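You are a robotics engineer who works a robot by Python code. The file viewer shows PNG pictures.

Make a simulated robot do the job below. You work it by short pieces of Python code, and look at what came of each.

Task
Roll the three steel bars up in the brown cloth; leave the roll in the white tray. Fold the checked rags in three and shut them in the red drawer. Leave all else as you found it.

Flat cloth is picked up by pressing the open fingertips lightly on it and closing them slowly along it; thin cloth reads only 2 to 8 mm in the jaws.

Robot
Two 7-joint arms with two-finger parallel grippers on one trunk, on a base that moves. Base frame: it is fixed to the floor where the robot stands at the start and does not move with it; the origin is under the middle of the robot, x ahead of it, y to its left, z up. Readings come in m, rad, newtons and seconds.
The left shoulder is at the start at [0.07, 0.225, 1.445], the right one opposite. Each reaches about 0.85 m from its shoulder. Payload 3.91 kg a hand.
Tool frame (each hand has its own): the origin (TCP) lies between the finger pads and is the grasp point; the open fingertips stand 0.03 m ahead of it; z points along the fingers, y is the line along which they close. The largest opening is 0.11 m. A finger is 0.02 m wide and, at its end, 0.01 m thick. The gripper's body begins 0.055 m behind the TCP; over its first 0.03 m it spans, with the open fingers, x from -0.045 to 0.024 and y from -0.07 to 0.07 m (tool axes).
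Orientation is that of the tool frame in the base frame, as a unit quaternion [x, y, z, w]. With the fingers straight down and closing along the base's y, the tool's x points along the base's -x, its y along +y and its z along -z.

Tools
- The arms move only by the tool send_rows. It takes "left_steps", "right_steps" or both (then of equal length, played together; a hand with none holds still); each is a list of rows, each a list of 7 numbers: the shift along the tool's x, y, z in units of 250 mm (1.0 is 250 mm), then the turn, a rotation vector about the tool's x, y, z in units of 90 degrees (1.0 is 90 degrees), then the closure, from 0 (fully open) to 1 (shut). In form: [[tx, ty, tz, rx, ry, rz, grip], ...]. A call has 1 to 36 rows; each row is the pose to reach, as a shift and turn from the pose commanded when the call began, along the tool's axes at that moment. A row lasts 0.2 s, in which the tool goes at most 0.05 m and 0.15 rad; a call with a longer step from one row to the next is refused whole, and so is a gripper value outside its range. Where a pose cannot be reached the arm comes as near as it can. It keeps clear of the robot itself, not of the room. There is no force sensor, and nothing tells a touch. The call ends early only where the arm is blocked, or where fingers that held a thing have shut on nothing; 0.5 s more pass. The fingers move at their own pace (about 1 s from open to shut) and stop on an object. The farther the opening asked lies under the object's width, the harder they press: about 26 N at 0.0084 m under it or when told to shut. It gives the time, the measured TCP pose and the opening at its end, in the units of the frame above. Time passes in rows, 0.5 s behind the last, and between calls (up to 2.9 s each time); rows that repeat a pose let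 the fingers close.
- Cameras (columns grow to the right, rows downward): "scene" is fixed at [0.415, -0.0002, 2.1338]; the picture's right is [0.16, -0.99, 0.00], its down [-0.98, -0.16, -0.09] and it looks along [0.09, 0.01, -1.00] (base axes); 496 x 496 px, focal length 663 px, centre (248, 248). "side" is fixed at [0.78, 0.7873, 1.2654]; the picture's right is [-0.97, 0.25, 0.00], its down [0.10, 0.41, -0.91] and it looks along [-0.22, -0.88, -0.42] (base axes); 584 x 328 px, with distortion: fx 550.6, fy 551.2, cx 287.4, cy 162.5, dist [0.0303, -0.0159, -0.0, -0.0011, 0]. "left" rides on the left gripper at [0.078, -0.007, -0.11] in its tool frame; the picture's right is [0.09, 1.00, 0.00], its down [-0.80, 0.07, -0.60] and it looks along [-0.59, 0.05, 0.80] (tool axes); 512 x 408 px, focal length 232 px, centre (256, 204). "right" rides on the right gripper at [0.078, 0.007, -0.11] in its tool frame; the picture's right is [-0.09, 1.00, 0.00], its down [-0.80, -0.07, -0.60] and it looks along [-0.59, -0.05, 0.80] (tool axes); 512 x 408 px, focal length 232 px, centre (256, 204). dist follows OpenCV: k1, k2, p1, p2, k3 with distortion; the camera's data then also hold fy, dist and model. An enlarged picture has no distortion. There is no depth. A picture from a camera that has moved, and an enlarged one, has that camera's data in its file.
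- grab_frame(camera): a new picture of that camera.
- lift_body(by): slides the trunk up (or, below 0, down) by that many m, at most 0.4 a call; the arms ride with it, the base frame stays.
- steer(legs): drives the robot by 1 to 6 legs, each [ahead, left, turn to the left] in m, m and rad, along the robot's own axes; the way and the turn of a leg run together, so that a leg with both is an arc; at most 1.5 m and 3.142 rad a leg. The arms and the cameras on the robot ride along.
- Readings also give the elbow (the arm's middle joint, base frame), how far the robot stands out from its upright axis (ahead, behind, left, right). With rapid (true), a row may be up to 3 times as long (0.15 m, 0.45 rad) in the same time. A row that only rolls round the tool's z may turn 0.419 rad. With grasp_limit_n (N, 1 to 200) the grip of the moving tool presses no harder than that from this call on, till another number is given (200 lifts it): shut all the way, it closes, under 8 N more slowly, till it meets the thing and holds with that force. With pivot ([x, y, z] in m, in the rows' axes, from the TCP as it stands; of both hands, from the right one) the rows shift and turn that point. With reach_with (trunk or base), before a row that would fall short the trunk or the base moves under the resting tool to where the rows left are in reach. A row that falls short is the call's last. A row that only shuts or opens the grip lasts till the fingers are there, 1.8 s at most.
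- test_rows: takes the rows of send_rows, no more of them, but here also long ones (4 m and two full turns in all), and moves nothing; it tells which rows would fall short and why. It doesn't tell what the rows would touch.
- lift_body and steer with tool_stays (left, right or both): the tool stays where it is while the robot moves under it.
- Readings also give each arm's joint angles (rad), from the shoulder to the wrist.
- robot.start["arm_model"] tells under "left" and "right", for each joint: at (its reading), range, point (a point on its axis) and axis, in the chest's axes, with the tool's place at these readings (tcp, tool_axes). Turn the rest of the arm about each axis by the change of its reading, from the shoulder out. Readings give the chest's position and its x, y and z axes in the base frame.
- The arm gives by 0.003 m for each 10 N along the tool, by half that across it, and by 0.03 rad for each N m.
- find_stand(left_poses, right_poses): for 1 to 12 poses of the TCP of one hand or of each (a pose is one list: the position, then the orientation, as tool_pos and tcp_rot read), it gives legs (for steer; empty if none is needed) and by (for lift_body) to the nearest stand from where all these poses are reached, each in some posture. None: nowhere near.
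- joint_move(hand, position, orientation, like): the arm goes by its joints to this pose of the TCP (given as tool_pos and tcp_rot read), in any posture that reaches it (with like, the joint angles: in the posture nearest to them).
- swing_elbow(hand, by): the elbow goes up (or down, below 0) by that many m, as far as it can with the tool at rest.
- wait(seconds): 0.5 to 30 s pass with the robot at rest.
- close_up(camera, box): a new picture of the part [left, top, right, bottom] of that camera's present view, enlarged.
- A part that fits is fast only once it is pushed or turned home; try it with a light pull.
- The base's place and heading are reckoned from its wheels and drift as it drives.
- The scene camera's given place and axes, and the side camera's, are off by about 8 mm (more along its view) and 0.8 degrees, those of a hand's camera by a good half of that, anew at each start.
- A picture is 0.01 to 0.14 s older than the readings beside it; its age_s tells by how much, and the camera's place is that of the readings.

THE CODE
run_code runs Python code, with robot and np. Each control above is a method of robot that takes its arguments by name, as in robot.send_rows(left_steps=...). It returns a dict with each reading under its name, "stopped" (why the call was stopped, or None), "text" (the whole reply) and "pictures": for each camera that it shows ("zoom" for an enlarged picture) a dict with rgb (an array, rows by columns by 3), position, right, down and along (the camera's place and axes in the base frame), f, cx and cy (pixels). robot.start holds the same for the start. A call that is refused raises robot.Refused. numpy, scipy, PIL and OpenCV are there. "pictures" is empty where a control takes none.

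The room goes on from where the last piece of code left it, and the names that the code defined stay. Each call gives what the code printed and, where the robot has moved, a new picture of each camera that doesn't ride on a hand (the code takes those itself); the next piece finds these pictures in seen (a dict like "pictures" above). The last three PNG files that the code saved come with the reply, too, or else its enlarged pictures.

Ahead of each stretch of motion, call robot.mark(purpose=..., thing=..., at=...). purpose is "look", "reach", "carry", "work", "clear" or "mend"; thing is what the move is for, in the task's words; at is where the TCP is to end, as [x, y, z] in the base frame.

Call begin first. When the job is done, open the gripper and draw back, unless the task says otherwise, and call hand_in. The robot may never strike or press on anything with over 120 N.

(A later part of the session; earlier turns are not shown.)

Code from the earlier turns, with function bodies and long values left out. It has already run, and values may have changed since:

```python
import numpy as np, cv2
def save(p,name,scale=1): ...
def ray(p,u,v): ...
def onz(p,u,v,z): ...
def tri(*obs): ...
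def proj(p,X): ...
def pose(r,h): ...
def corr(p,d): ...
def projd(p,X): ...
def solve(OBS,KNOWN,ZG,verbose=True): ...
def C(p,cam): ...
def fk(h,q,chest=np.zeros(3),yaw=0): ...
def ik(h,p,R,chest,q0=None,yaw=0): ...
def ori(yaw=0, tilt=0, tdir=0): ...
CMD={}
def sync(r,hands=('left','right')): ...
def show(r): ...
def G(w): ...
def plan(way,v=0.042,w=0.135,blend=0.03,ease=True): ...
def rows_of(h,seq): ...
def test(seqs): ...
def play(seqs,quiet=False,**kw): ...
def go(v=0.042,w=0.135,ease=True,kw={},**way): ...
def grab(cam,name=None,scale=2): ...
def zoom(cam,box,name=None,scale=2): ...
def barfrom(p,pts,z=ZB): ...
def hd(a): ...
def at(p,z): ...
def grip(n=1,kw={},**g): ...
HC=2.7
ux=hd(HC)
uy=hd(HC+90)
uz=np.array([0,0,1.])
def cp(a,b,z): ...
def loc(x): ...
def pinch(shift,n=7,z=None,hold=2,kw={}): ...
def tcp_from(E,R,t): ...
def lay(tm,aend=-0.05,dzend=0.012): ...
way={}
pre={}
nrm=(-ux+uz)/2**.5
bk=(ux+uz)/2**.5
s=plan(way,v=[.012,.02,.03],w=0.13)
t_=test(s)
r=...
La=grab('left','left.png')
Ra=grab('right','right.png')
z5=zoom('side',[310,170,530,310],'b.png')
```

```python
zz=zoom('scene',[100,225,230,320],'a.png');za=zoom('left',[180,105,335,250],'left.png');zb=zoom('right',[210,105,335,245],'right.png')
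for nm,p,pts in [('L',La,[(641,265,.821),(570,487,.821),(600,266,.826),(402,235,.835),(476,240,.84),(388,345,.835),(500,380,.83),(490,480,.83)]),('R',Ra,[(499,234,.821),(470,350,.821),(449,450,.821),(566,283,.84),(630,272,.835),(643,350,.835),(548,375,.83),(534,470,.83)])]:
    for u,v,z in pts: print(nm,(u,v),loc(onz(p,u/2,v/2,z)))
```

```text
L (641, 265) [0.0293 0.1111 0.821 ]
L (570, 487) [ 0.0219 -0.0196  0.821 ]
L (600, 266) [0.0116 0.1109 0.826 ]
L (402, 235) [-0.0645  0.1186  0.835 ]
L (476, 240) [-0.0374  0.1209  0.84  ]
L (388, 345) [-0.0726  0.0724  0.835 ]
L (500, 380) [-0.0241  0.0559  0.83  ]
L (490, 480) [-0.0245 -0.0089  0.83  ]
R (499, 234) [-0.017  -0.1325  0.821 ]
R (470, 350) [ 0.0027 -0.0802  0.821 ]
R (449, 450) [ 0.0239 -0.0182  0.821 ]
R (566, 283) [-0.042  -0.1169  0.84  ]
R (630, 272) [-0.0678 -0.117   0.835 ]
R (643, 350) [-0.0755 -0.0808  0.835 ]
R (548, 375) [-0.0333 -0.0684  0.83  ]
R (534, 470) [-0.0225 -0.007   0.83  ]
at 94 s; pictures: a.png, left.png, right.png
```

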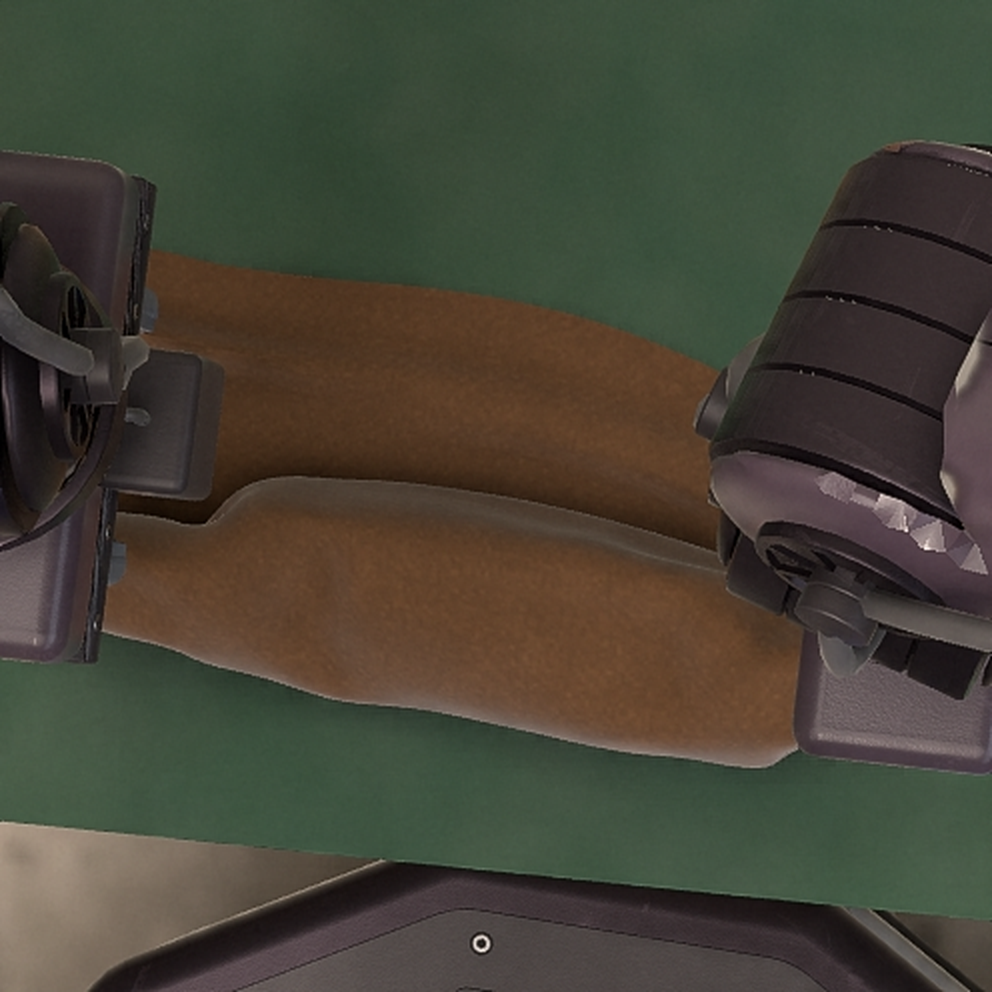

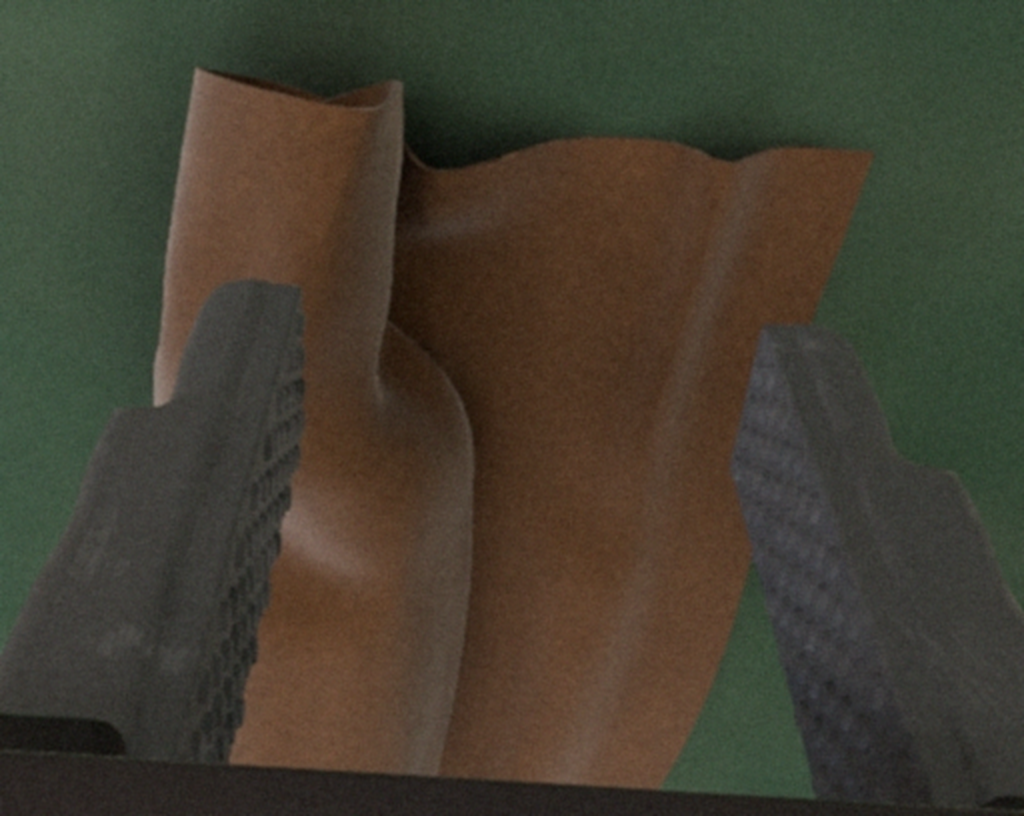

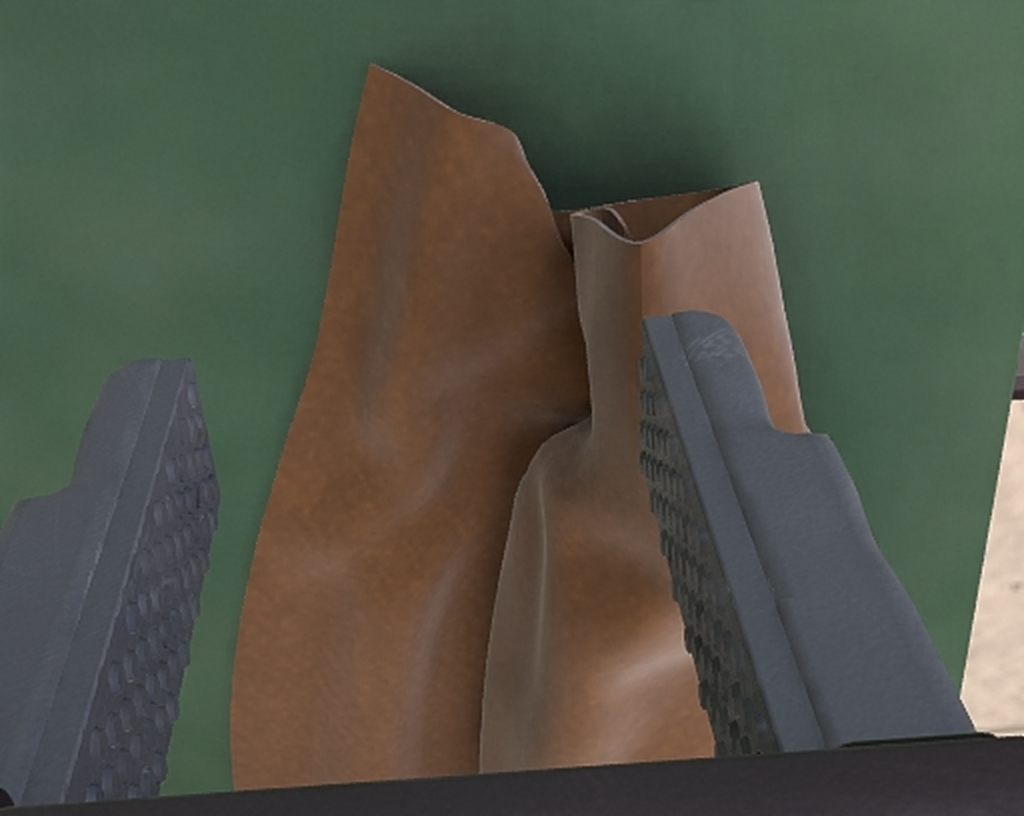

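```python
TI=-30
cdir=ux*np.cos(np.radians(30))+uz*np.sin(np.radians(30))
def earpose(h,a,b,w,dz=0.0045):
    R=ori((-90 if h=='left' else 90)+HC,TI,HC)
    return cp(a,b,0.820+dz)+cdir*w/2-R.apply([0,0,0.03]),R
EAR={'left':(-0.073,0.094),'right':(-0.076,-0.097)}
way={}
for h,(a,b) in EAR.items():
    p,R=earpose(h,a,b,0.046)
    way[h]=[(p-R.apply([0,0,0.028]),R,G(0.046)),(p,R,None)]
s=plan(way,v=[.03,.012],w=0.12); t_=test(s)
if 'every row' in t_['text']:
    robot.mark(purpose='reach',thing='roll',at=list(s['right'][-1][0]))
    r=play(s)
La=grab('left','left.png');Ra=grab('right','right.png');z5=zoom('side',[340,170,560,310],'b.png')
```

```text
9 rows: every row is in reach
stopped: None t 96.0 base [0.0785, 0.1468, 0.0] chest [0.0799, 0.1472, 1.3746]
left [0.3922 0.2363 0.8624] err [-0.0002 -0.0007  0.0004] rot [ 0.  -0.4  0.3] w 0.0445 q [ 1.23  0.28 -2.34  1.92 -0.83 -1.11  1.6 ]
right [0.3975 0.0451 0.862 ] err [-0.0009 -0.001   0.    ] rot [ 0.   0.1 -0. ] w 0.0449 q [ 1.27  0.4  -2.42  1.97 -0.51 -1.09  1.22]
at 96 s; pictures: scene, side, left.png, right.png, b.png
```

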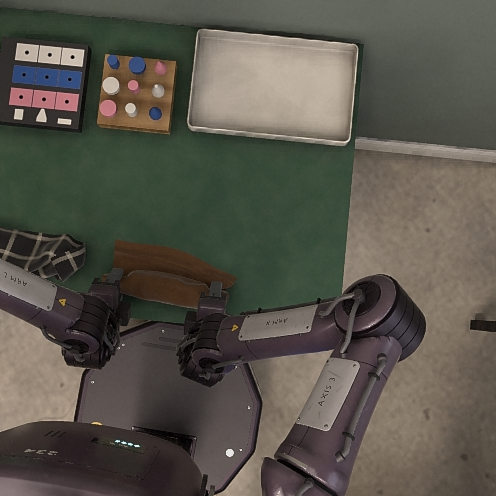

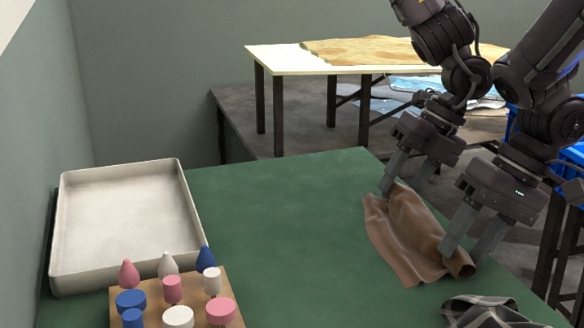

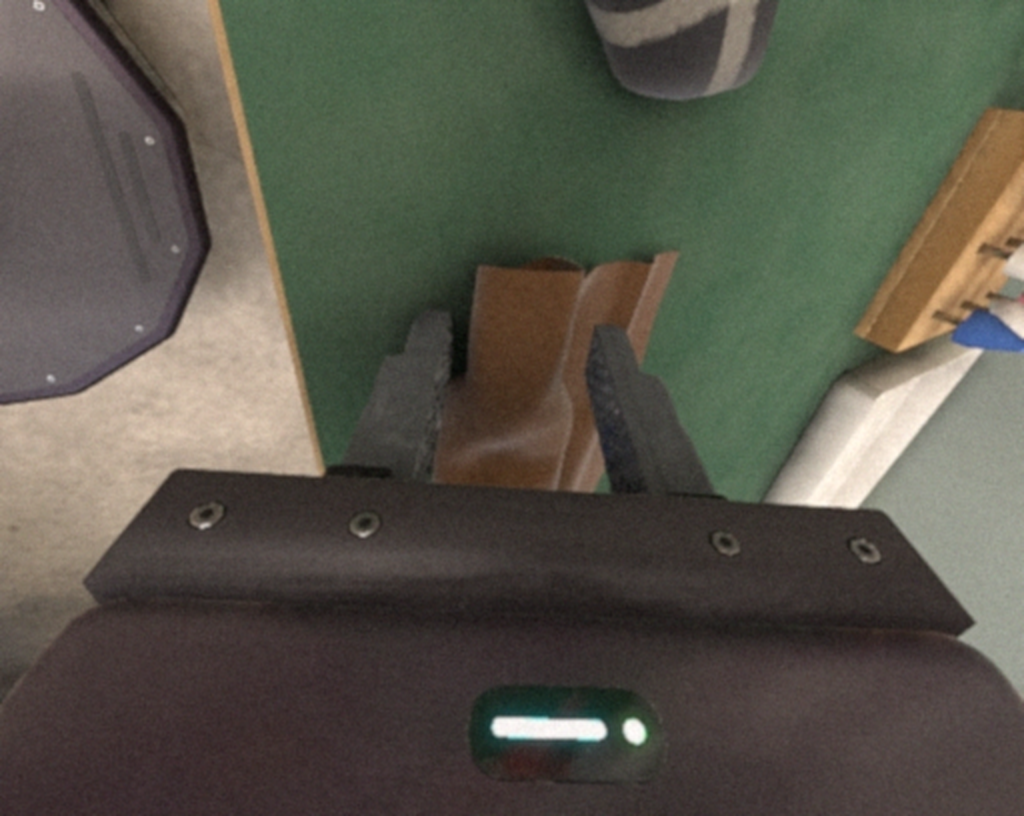

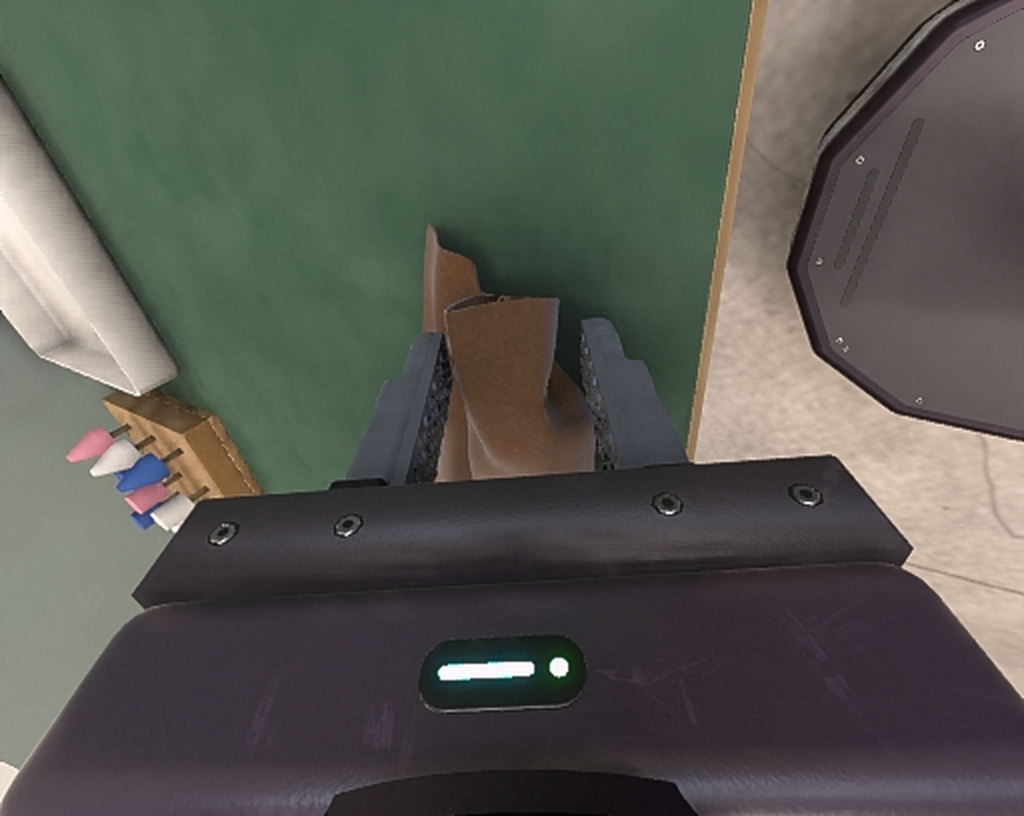

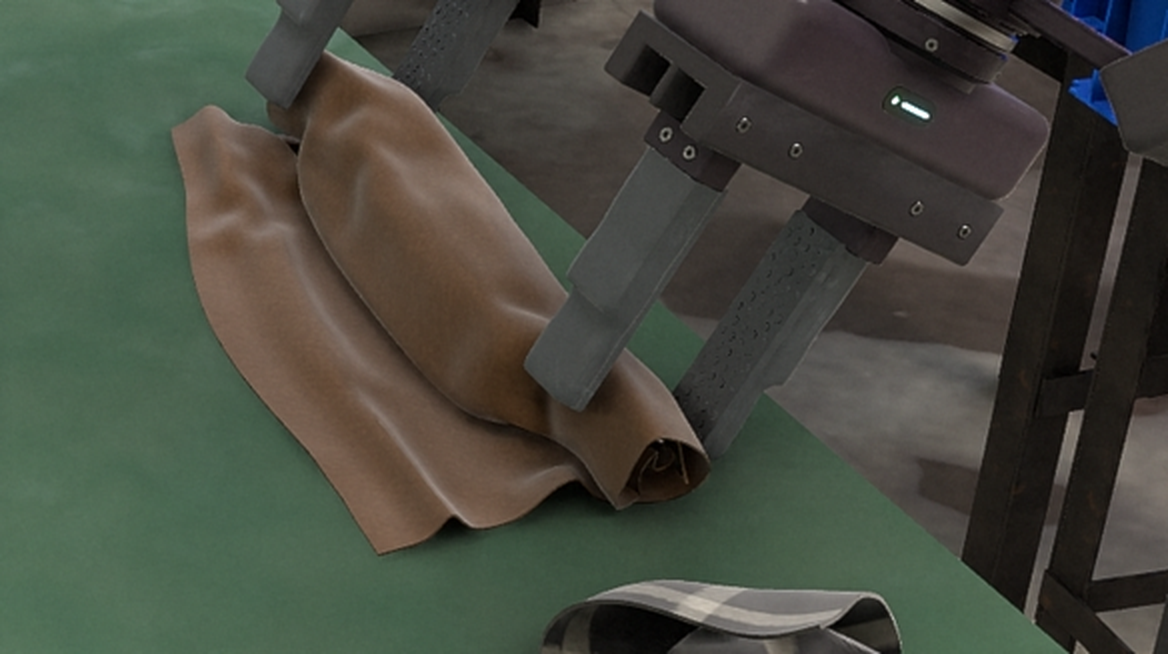

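```python
seqs={}
for h,(a,b) in EAR.items():
    sq=[]; ws=[.040,.034,.028,.022,.016,.010,.004,0,0,0]
    wl=[.044,.038,.032,.026,.020,.014,.008,.005,.004,.004]
    for w,w2 in zip(ws,wl):
        adv=np.interp(-w2,[-.045,-.028,-.004],[0,.015,.024])
        p,R=earpose(h,a+adv,b-np.sign(b)*0.004*(1-w2/.045),w2)
        sq.append((p,R,G(w)))
    seqs[h]=sq
robot.mark(purpose='reach',thing='roll',at=list(seqs['right'][-1][0]))
r=play(seqs)
La=grab('left','left.png');Ra=grab('right','right.png');z5=zoom('side',[340,170,560,310],'b.png')
```

```text
stopped: None t 103.7 base [0.0785, 0.1468, 0.0] chest [0.0793, 0.1473, 1.3743]
left [0.3985 0.2332 0.8524] err [ 0.0002 -0.0004  0.0009] rot [ 0.2 -0.2 -0. ] w 0.0048 q [ 1.22  0.28 -2.35  1.87 -0.77 -1.09  1.53]
right [0.4034 0.0487 0.853 ] err [-0.0006 -0.0013  0.0015] rot [ 0.1 -0.4 -0.1] w 0.0071 q [ 1.24  0.41 -2.4   1.92 -0.45 -1.09  1.14]
at 104 s; pictures: scene, side, left.png, right.png, b.png
```

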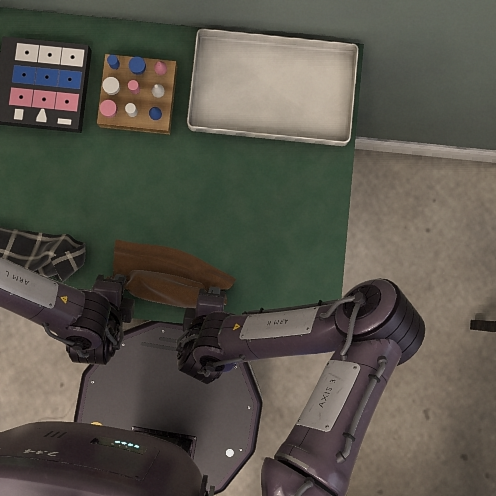

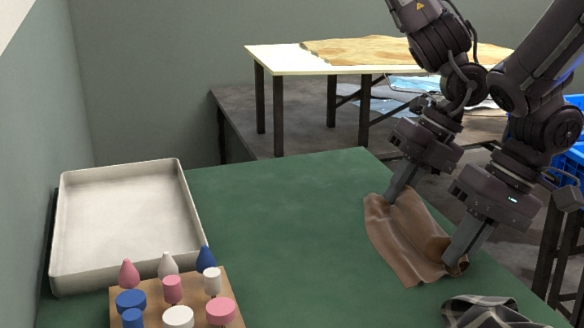

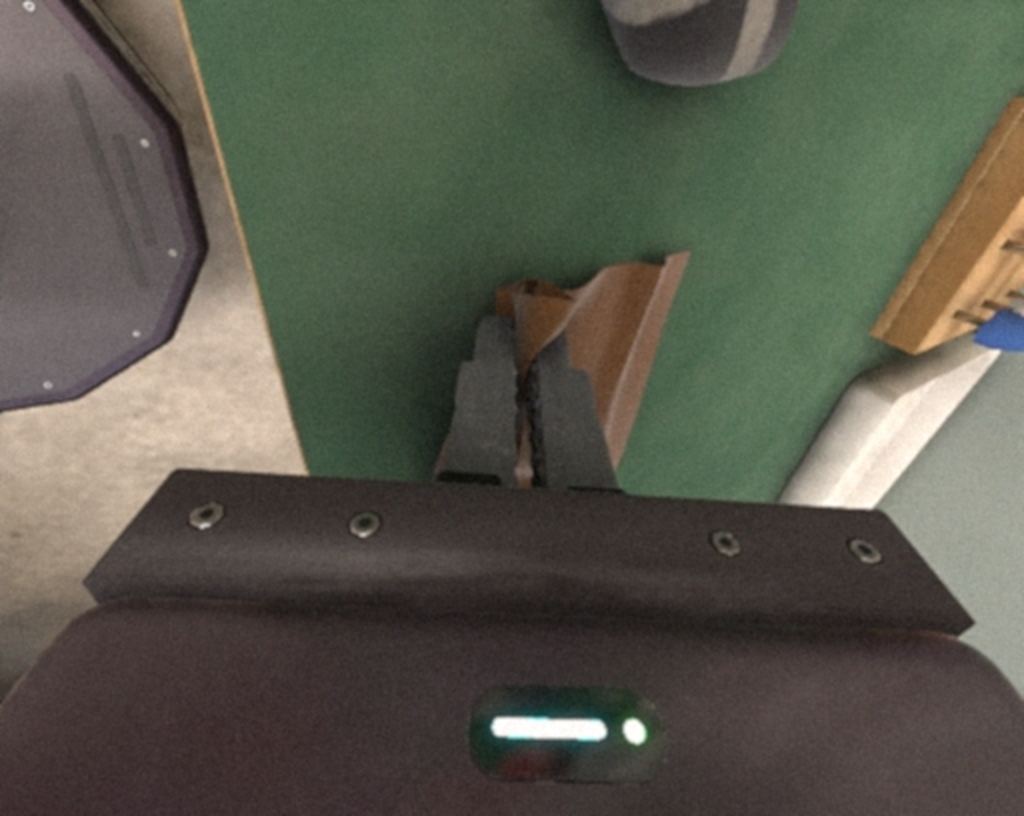

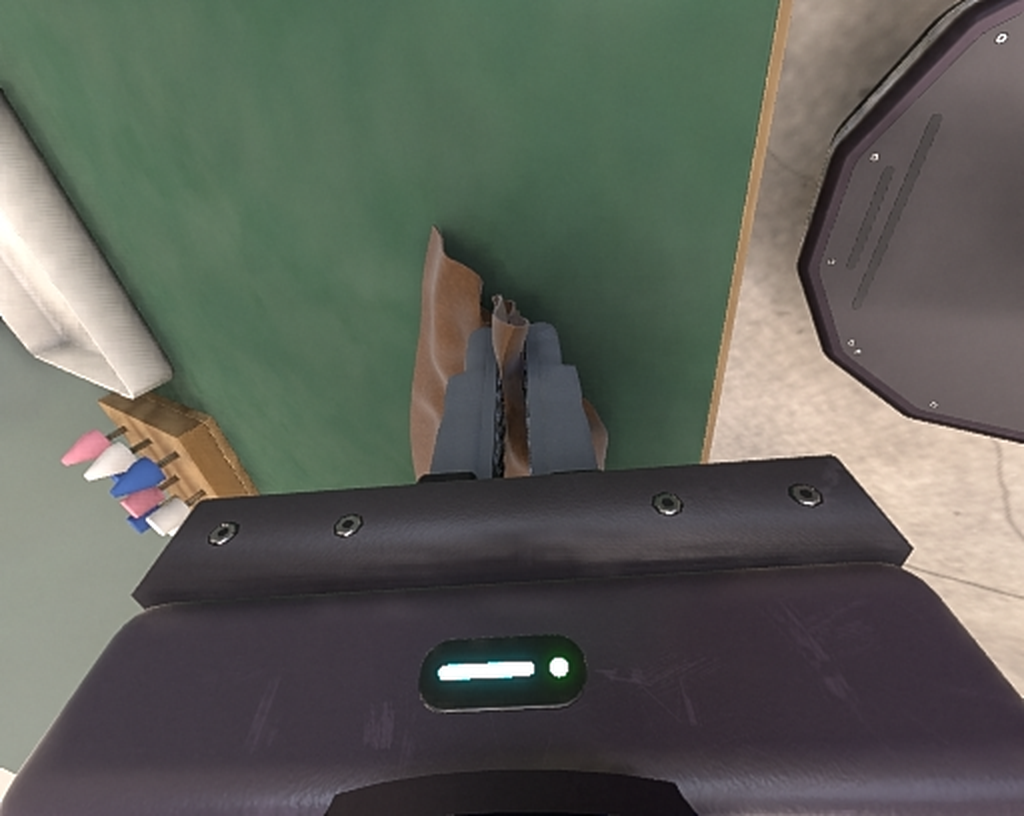

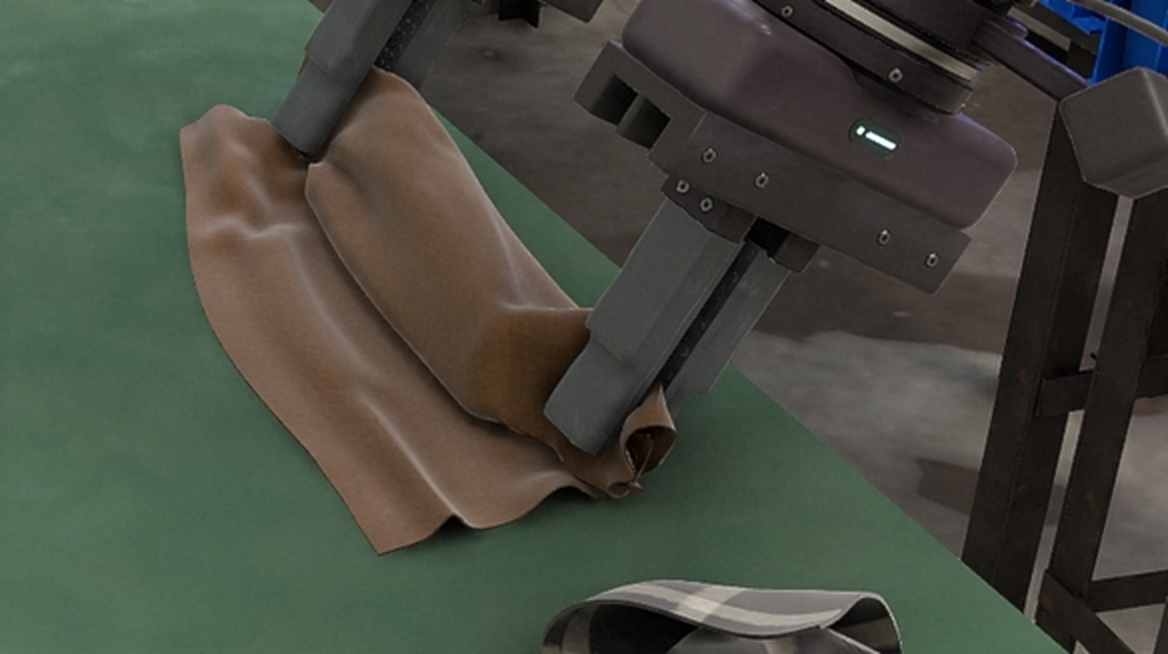

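```python
def rollpath(pts,bl=0.087,br=-0.090):
    way={'left':[],'right':[]}
    for a,dz,ti,sp in pts:
        for h,b,yw in (('left',bl-sp,-90),('right',br+sp,90)):
            R=ori(yw+HC,ti,HC); way[h].append((tcp_from(cp(a,b,0.821+dz),R,[0,0,0.03]),R,None))
    return way
for tm,ae in [(48,-0.04),(45,-0.04),(45,-0.046),(42,-0.046)]:
    s=plan(rollpath([(-0.048,0.022,-22,.002),(-0.049,0.040,0,.005),(-0.058,0.040,tm-15,.005),(-0.062,0.028,tm-2,.004),(ae,0.016,tm,0)]),v=0.012,w=0.11); t_=test(s)
    if 'every row' in t_['text']: break
if 'every row' in t_['text']:
    robot.mark(purpose='work',thing='roll',at=list(s['right'][-1][0]))
    r=play(s)
La=grab('left','left.png');zz=zoom('scene',[100,225,230,320],'a.png');z5=zoom('side',[310,170,530,310],'b.png')
```

```text
17 rows: left hand would fall short: row 17 (row 17: joint 3 at its end (1 is at the shoulder); short by 0.004 m and 0.0 rad; the last pose is in reach with the trunk moved by -0.05 m; with reach_with the robot looks for a place from which the rows are in reach)
right hand would fall short: row 16, 17 (row 16: joint 3 at its end (1 is at the shoulder); short by 0.011 m and 0.017 rad; the last pose is in reach with the trunk moved by -0.05 m; with reach_with the robot looks for a place from which the rows are in reach)
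17 rows: every row is in reach
stopped: None t 108.2 base [0.0785, 0.1468, 0.0] chest [0.0819, 0.1477, 1.375]
left [0.4431 0.2313 0.858 ] err [ 0.0012 -0.001  -0.0002] rot [-0.1 -0.3  0.1] w 0.0044 q [ 1.29 -0.08 -2.54  0.87 -1.    1.02  1.05]
right [0.4492 0.0567 0.8584] err [-0.0011  0.0012  0.0002] rot [-0.1 -0.2 -0.1] w 0.0026 q [ 1.17 -0.18 -2.52  0.59 -1.33  1.01  0.66]
at 108 s; pictures: scene, side, left.png, a.png, b.png
```

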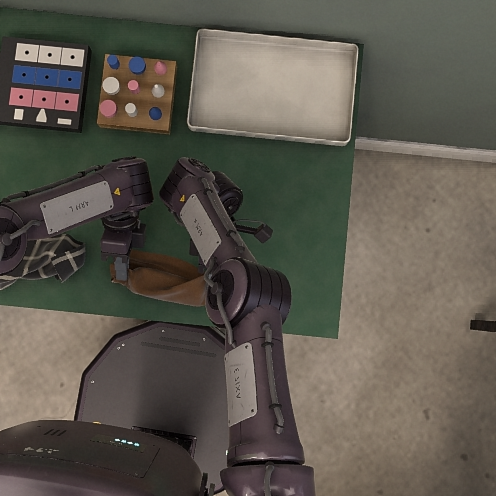

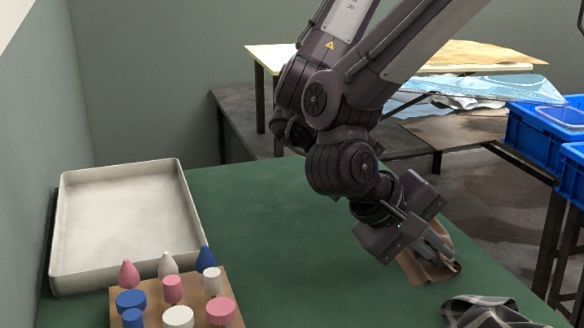

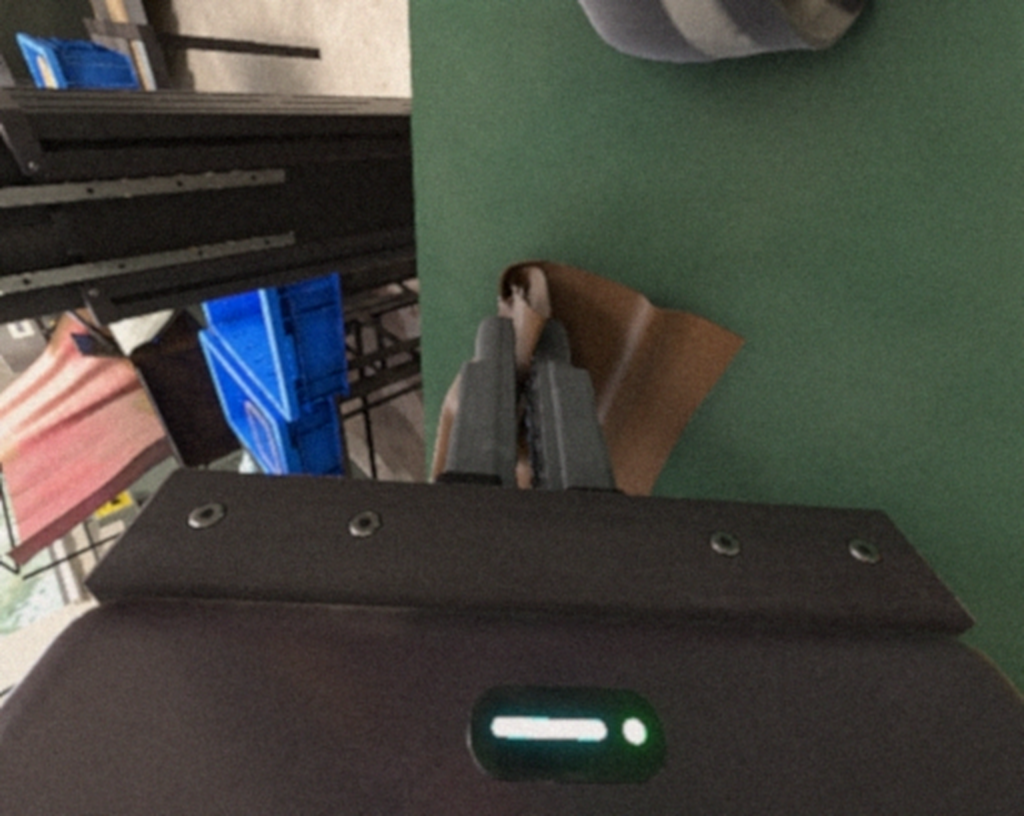

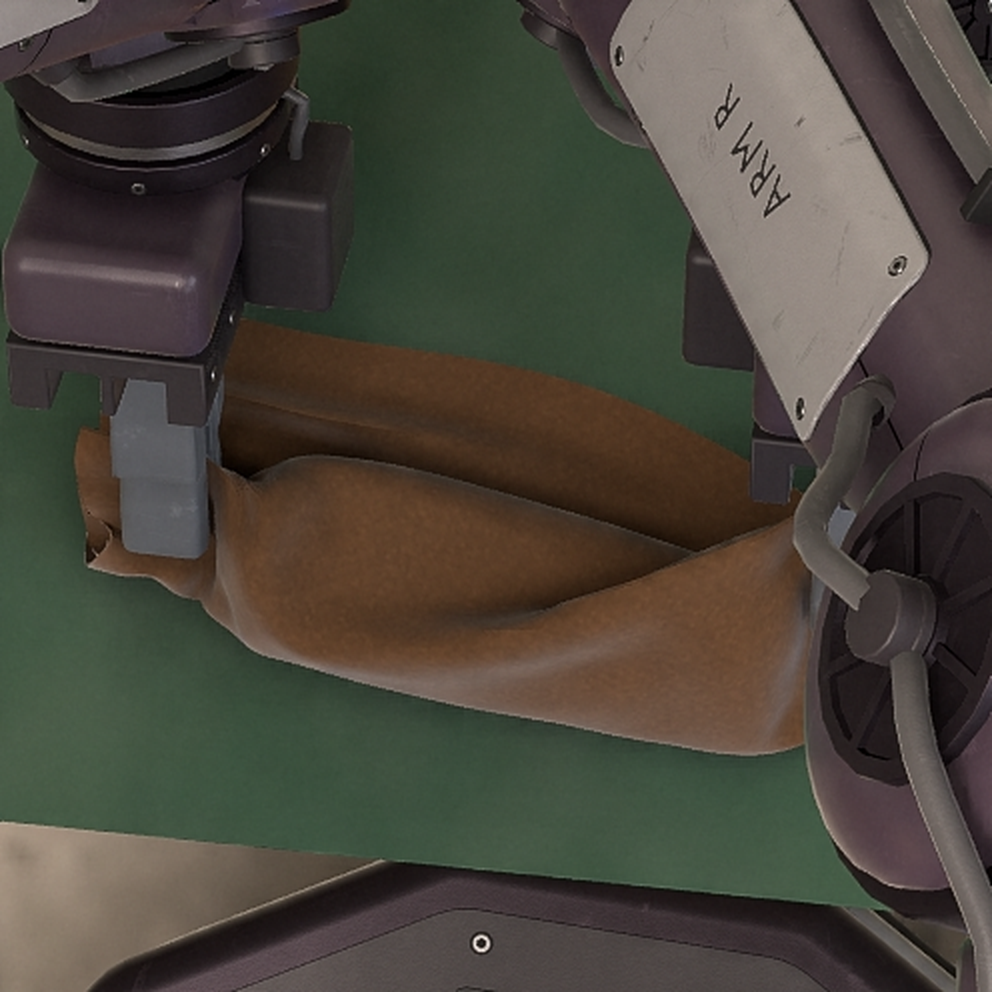

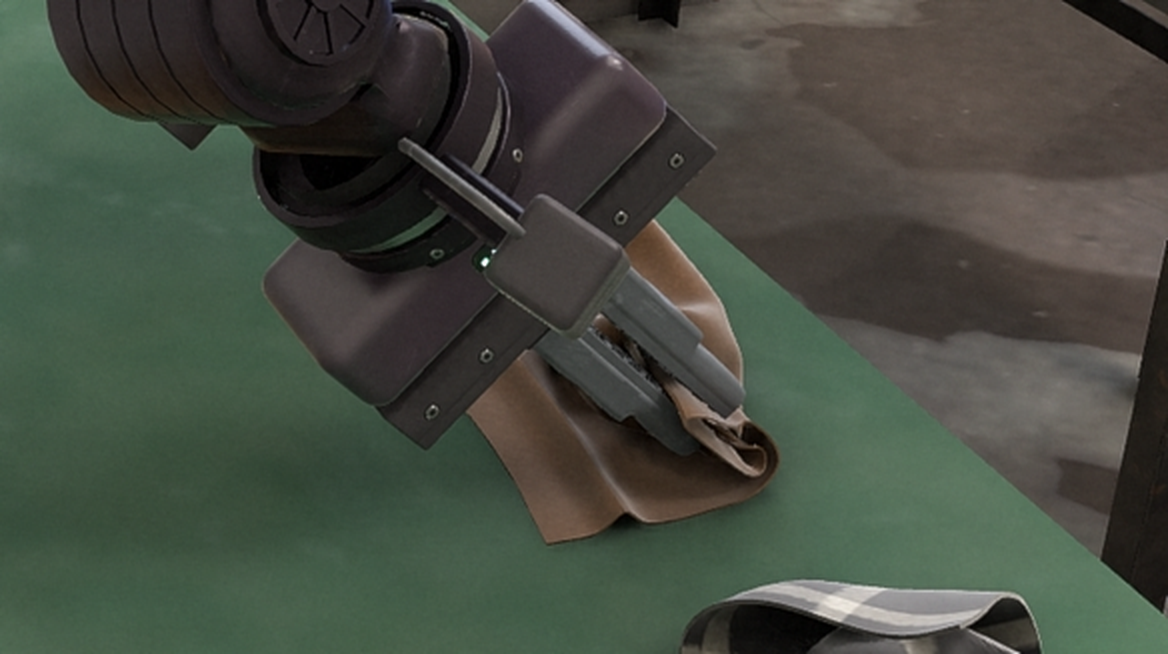

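```python
robot.mark(purpose='clear',thing='roll',at=list(cp(-0.055,-0.108,0.90)))
pre={}; way={}
for h,sg,yw in (('left',1,-90),('right',-1,90)):
    p0,R0_=CMD[h]
    pre[h]=[(p0+nrm*0.003,R0_,G(0.016)),(p0+nrm*0.004,R0_,G(0.017)),(p0+nrm*0.004,R0_,G(0.017))]
r=play(pre,quiet=True); print(r['left_gripper_width'],r['right_gripper_width'])
for h,sg,yw in (('left',1,-90),('right',-1,90)):
    p0,R0_=CMD[h]
    way[h]=[(p0+uy*sg*0.016+bk*0.010+uz*0.003,ori(yw+HC,43,HC),G(0.02)),(p0+uy*sg*0.026+bk*0.03+uz*0.014,ori(yw+HC,33,HC),None),(cp(-0.05,sg*0.104-0.002,0.90),ori(yw+HC,0,HC),G(0.05))]
s=plan(way,v=[.012,.02,.03],w=0.13); t_=test(s)
if 'every row' in t_['text']: r=play(s)
La=grab('left','left.png');Ra=grab('right','right.png');z5=zoom('side',[310,170,530,310],'b.png')
```

```text
0.0175 0.0175
10 rows: every row is in reach
stopped: None t 113.3 base [0.0785, 0.1468, 0.0] chest [0.081, 0.1476, 1.3743]
left [0.4102 0.2457 0.8993] err [ 0.0001 -0.0001 -0.0007] rot [ 0.1 -0.1  0.1] w 0.051 q [ 1.46  0.41 -2.23  1.9  -0.92 -0.31  1.47]
right [0.4191 0.0378 0.8993] err [-0.0007 -0.0003 -0.0007] rot [-0.   0.2  0.1] w 0.0485 q [ 1.42  0.48 -2.17  1.88 -0.96 -0.32  1.29]
at 113 s; pictures: scene, side, left.png, right.png, b.png
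```

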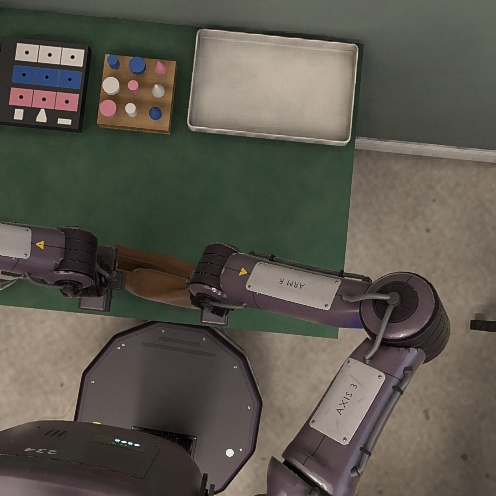

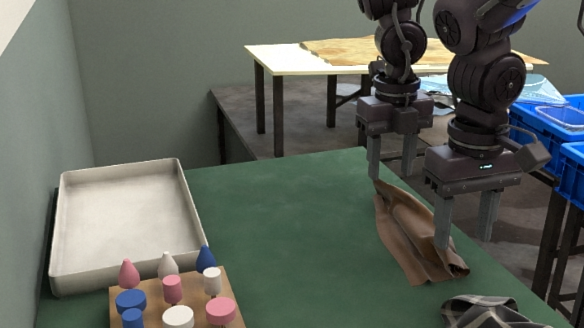

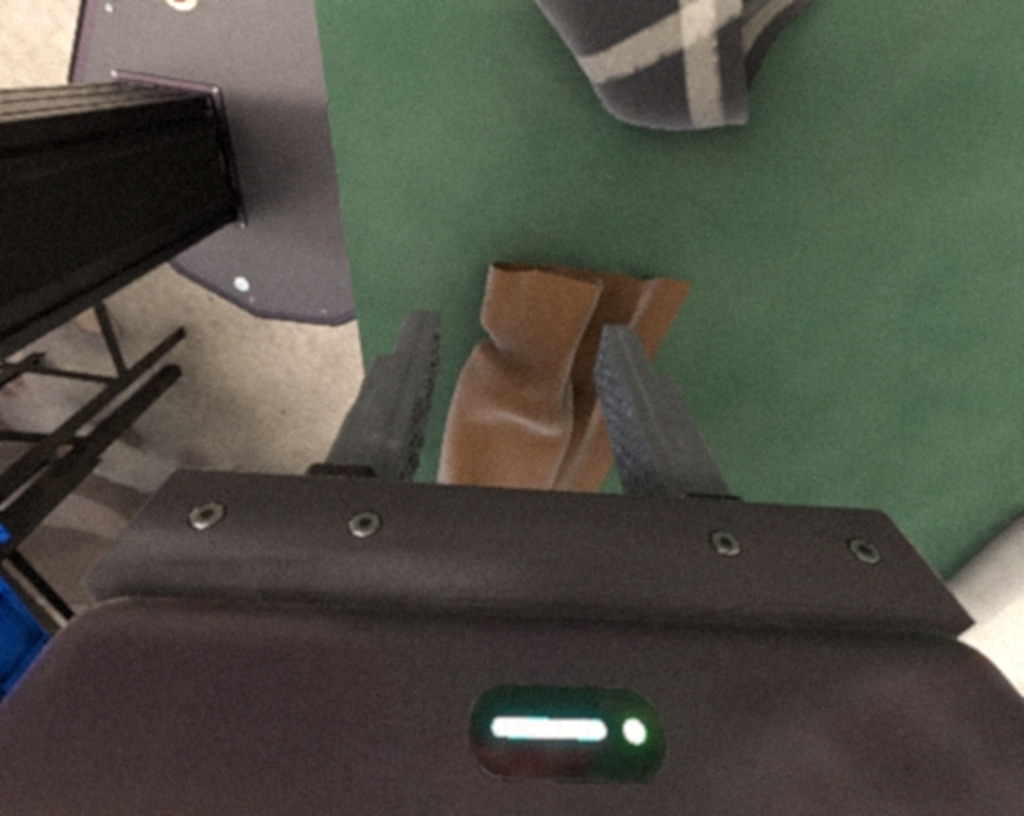

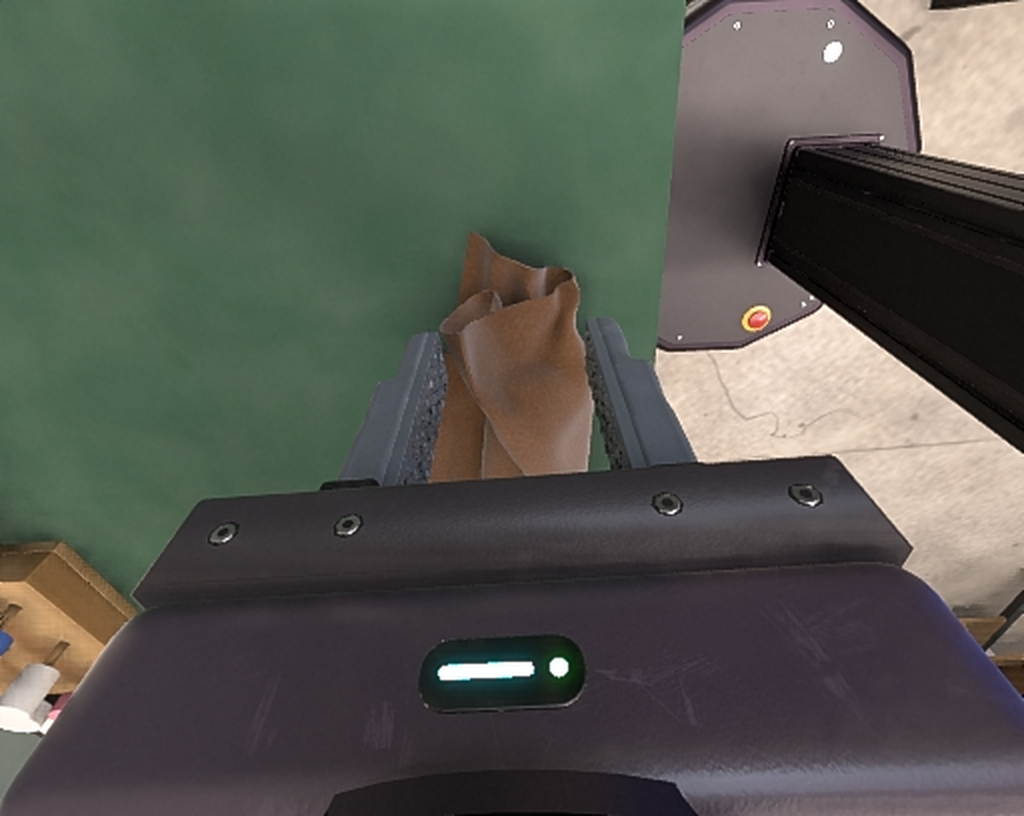

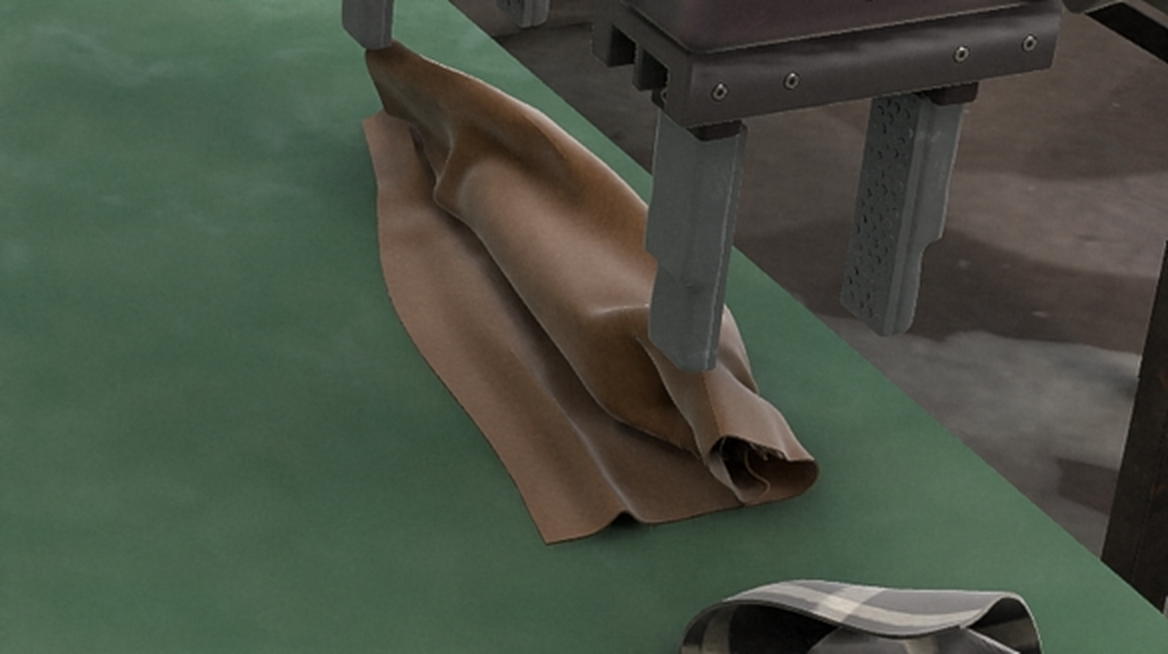

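```python
zz=zoom('scene',[100,225,230,320],'a.png');za=zoom('left',[205,115,355,250],'left.png');zb=zoom('right',[205,105,315,245],'right.png')
for nm,p,pts in [('L',La,[(690,283,.821),(600,490,.821),(490,265,.83),(603,279,.84),(482,325,.83),(460,370,.835),(440,470,.835),(572,400,.83),(558,480,.83)]),('R',Ra,[(473,232,.821),(447,370,.821),(432,470,.821),(495,290,.835),(441,328,.855),(578,280,.828),(592,390,.835),(588,465,.835),(485,430,.83)])]:
    for u,v,z in pts: print(nm,(u,v),loc(onz(p,u/2,v/2,z)))
```

```text
L (690, 283) [0.0192 0.1096 0.821 ]
L (600, 490) [ 0.0071 -0.0125  0.821 ]
L (490, 265) [-0.0621  0.1129  0.83  ]
L (603, 279) [-0.0209  0.115   0.84  ]
L (482, 325) [-0.0638  0.0878  0.83  ]
L (460, 370) [-0.0719  0.0685  0.835 ]
L (440, 470) [-0.0805  0.0088  0.835 ]
L (572, 400) [-0.0209  0.0538  0.83  ]
L (558, 480) [-0.0196  0.0022  0.83  ]
R (473, 232) [-0.0379 -0.1337  0.821 ]
R (447, 370) [-0.0165 -0.0716  0.821 ]
R (432, 470) [ 0.0035 -0.0076  0.821 ]
R (495, 290) [-0.0448 -0.1147  0.835 ]
R (441, 328) [-0.0248 -0.1101  0.855 ]
R (578, 280) [-0.0782 -0.1129  0.828 ]
R (592, 390) [-0.0833 -0.0631  0.835 ]
R (588, 465) [-0.0816 -0.0163  0.835 ]
R (485, 430) [-0.0311 -0.0405  0.83  ]
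at 113 s; pictures: a.png, left.png, right.png
```

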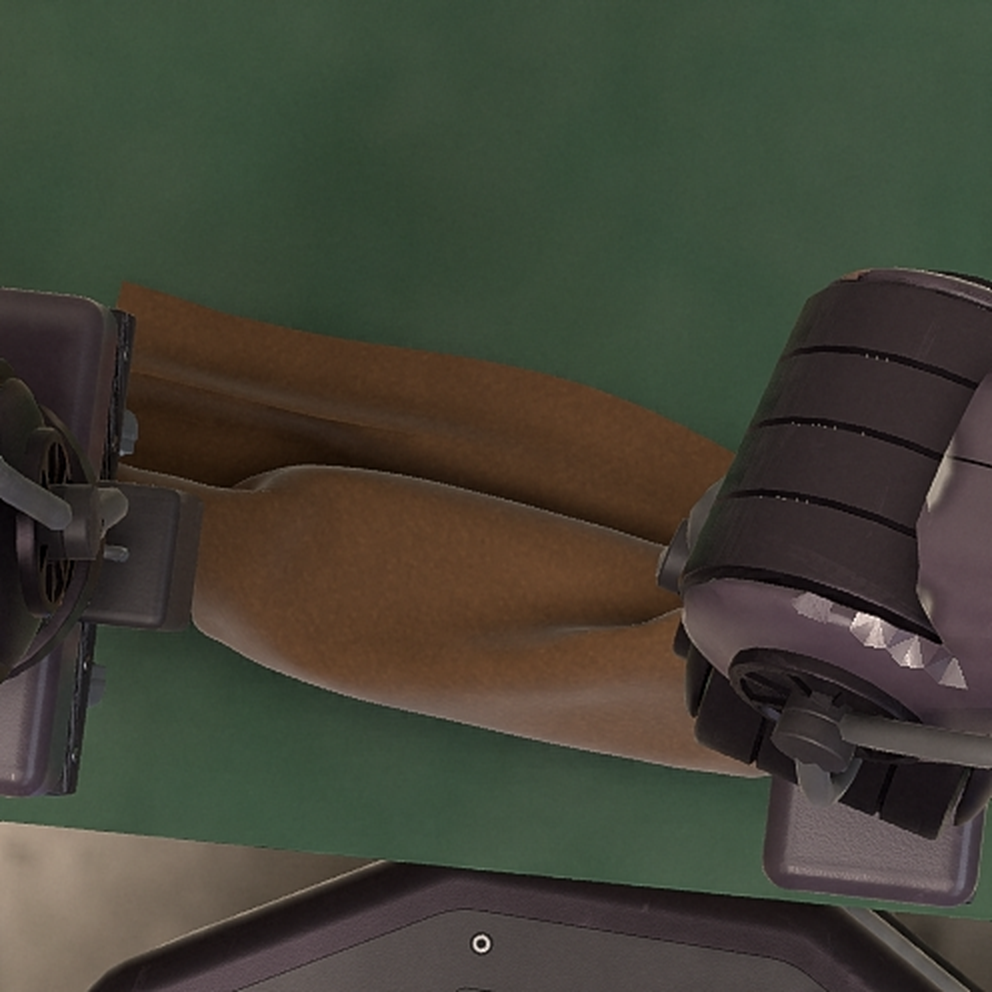

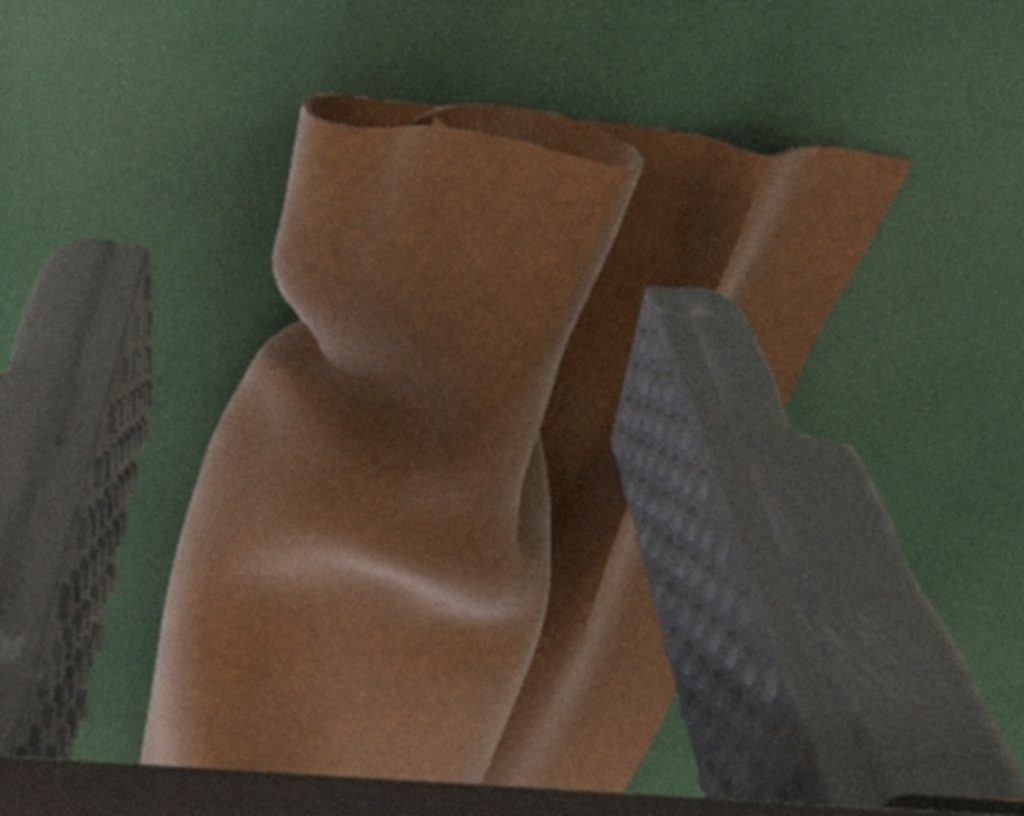

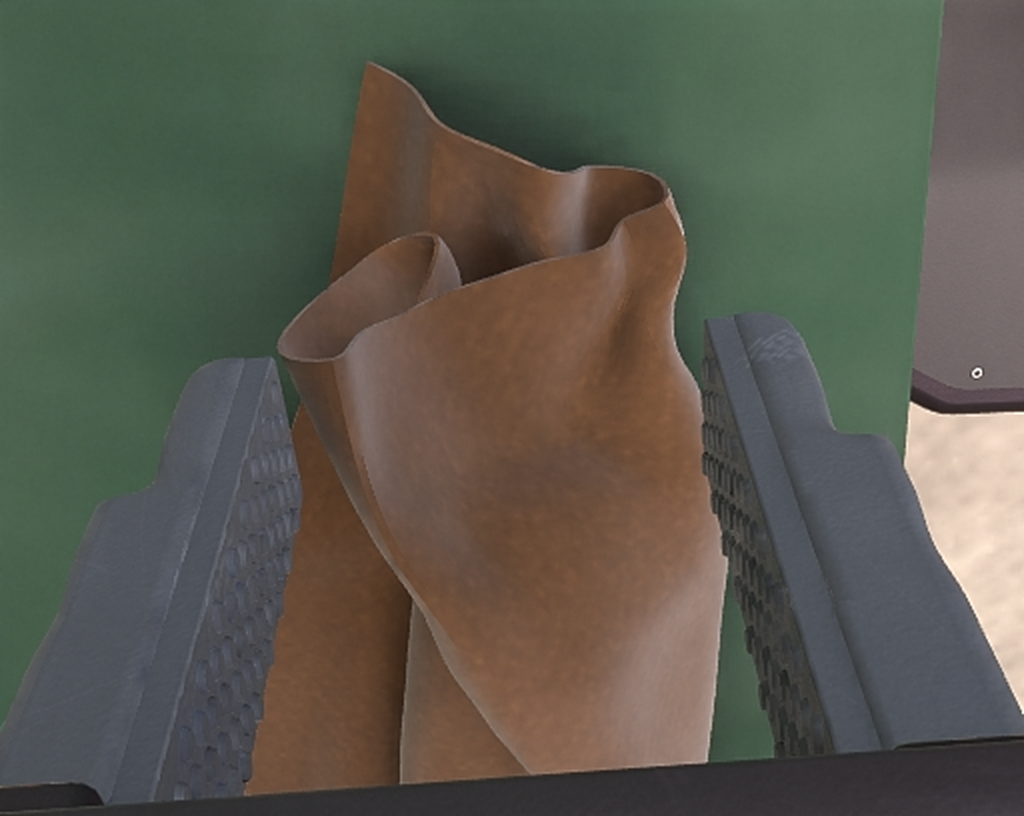

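```python
Rc=ori(90+HC-8,8,HC-8); uc=hd(HC-8); cd=uc*np.cos(np.radians(8))-uz*np.sin(np.radians(8))
def cinch(w,zp): return cp(-0.0065,-0.005,zp)-cd*w/2-Rc.apply([0,0,0.03])
robot.mark(purpose='reach',thing='brown cloth',at=list(cinch(0,0.819)))
way={'right':[(cinch(0,0.868),Rc,1.0),(cinch(0,0.850),None,None),(cinch(0,0.826),None,None),(cinch(0,0.8190),None,None)],
     'left':[(cp(-0.02,0.15,0.895),None,G(0.02)),(None,None,None),(None,None,None),(None,None,None)]}
s=plan(way,v=[.025,.02,.012,.005]); t_=test(s)
if 'every row' in t_['text']: r=play(s)
Ra=grab('right','right.png');z5=zoom('side',[310,170,530,310],'b.png')
```

```text
11 rows: every row is in reach
stopped: None t 116.3 base [0.0785, 0.1468, 0.0] chest [0.08, 0.1485, 1.3748]
left [0.4381 0.295  0.8945] err [ 0.0003 -0.0002 -0.0005] rot [ 0.  -0.2  0.1] w 0.0211 q [ 1.43  0.59 -2.18  1.85 -0.92 -0.3   1.25]
right [0.4624 0.1412 0.8517] err [-0.0003  0.0006  0.003 ] rot [ 0.  -0.3  0.1] w 0.0 q [ 1.25  0.11 -2.06  1.32 -1.02 -0.05  1.33]
at 116 s; pictures: scene, side, right.png, b.png
```

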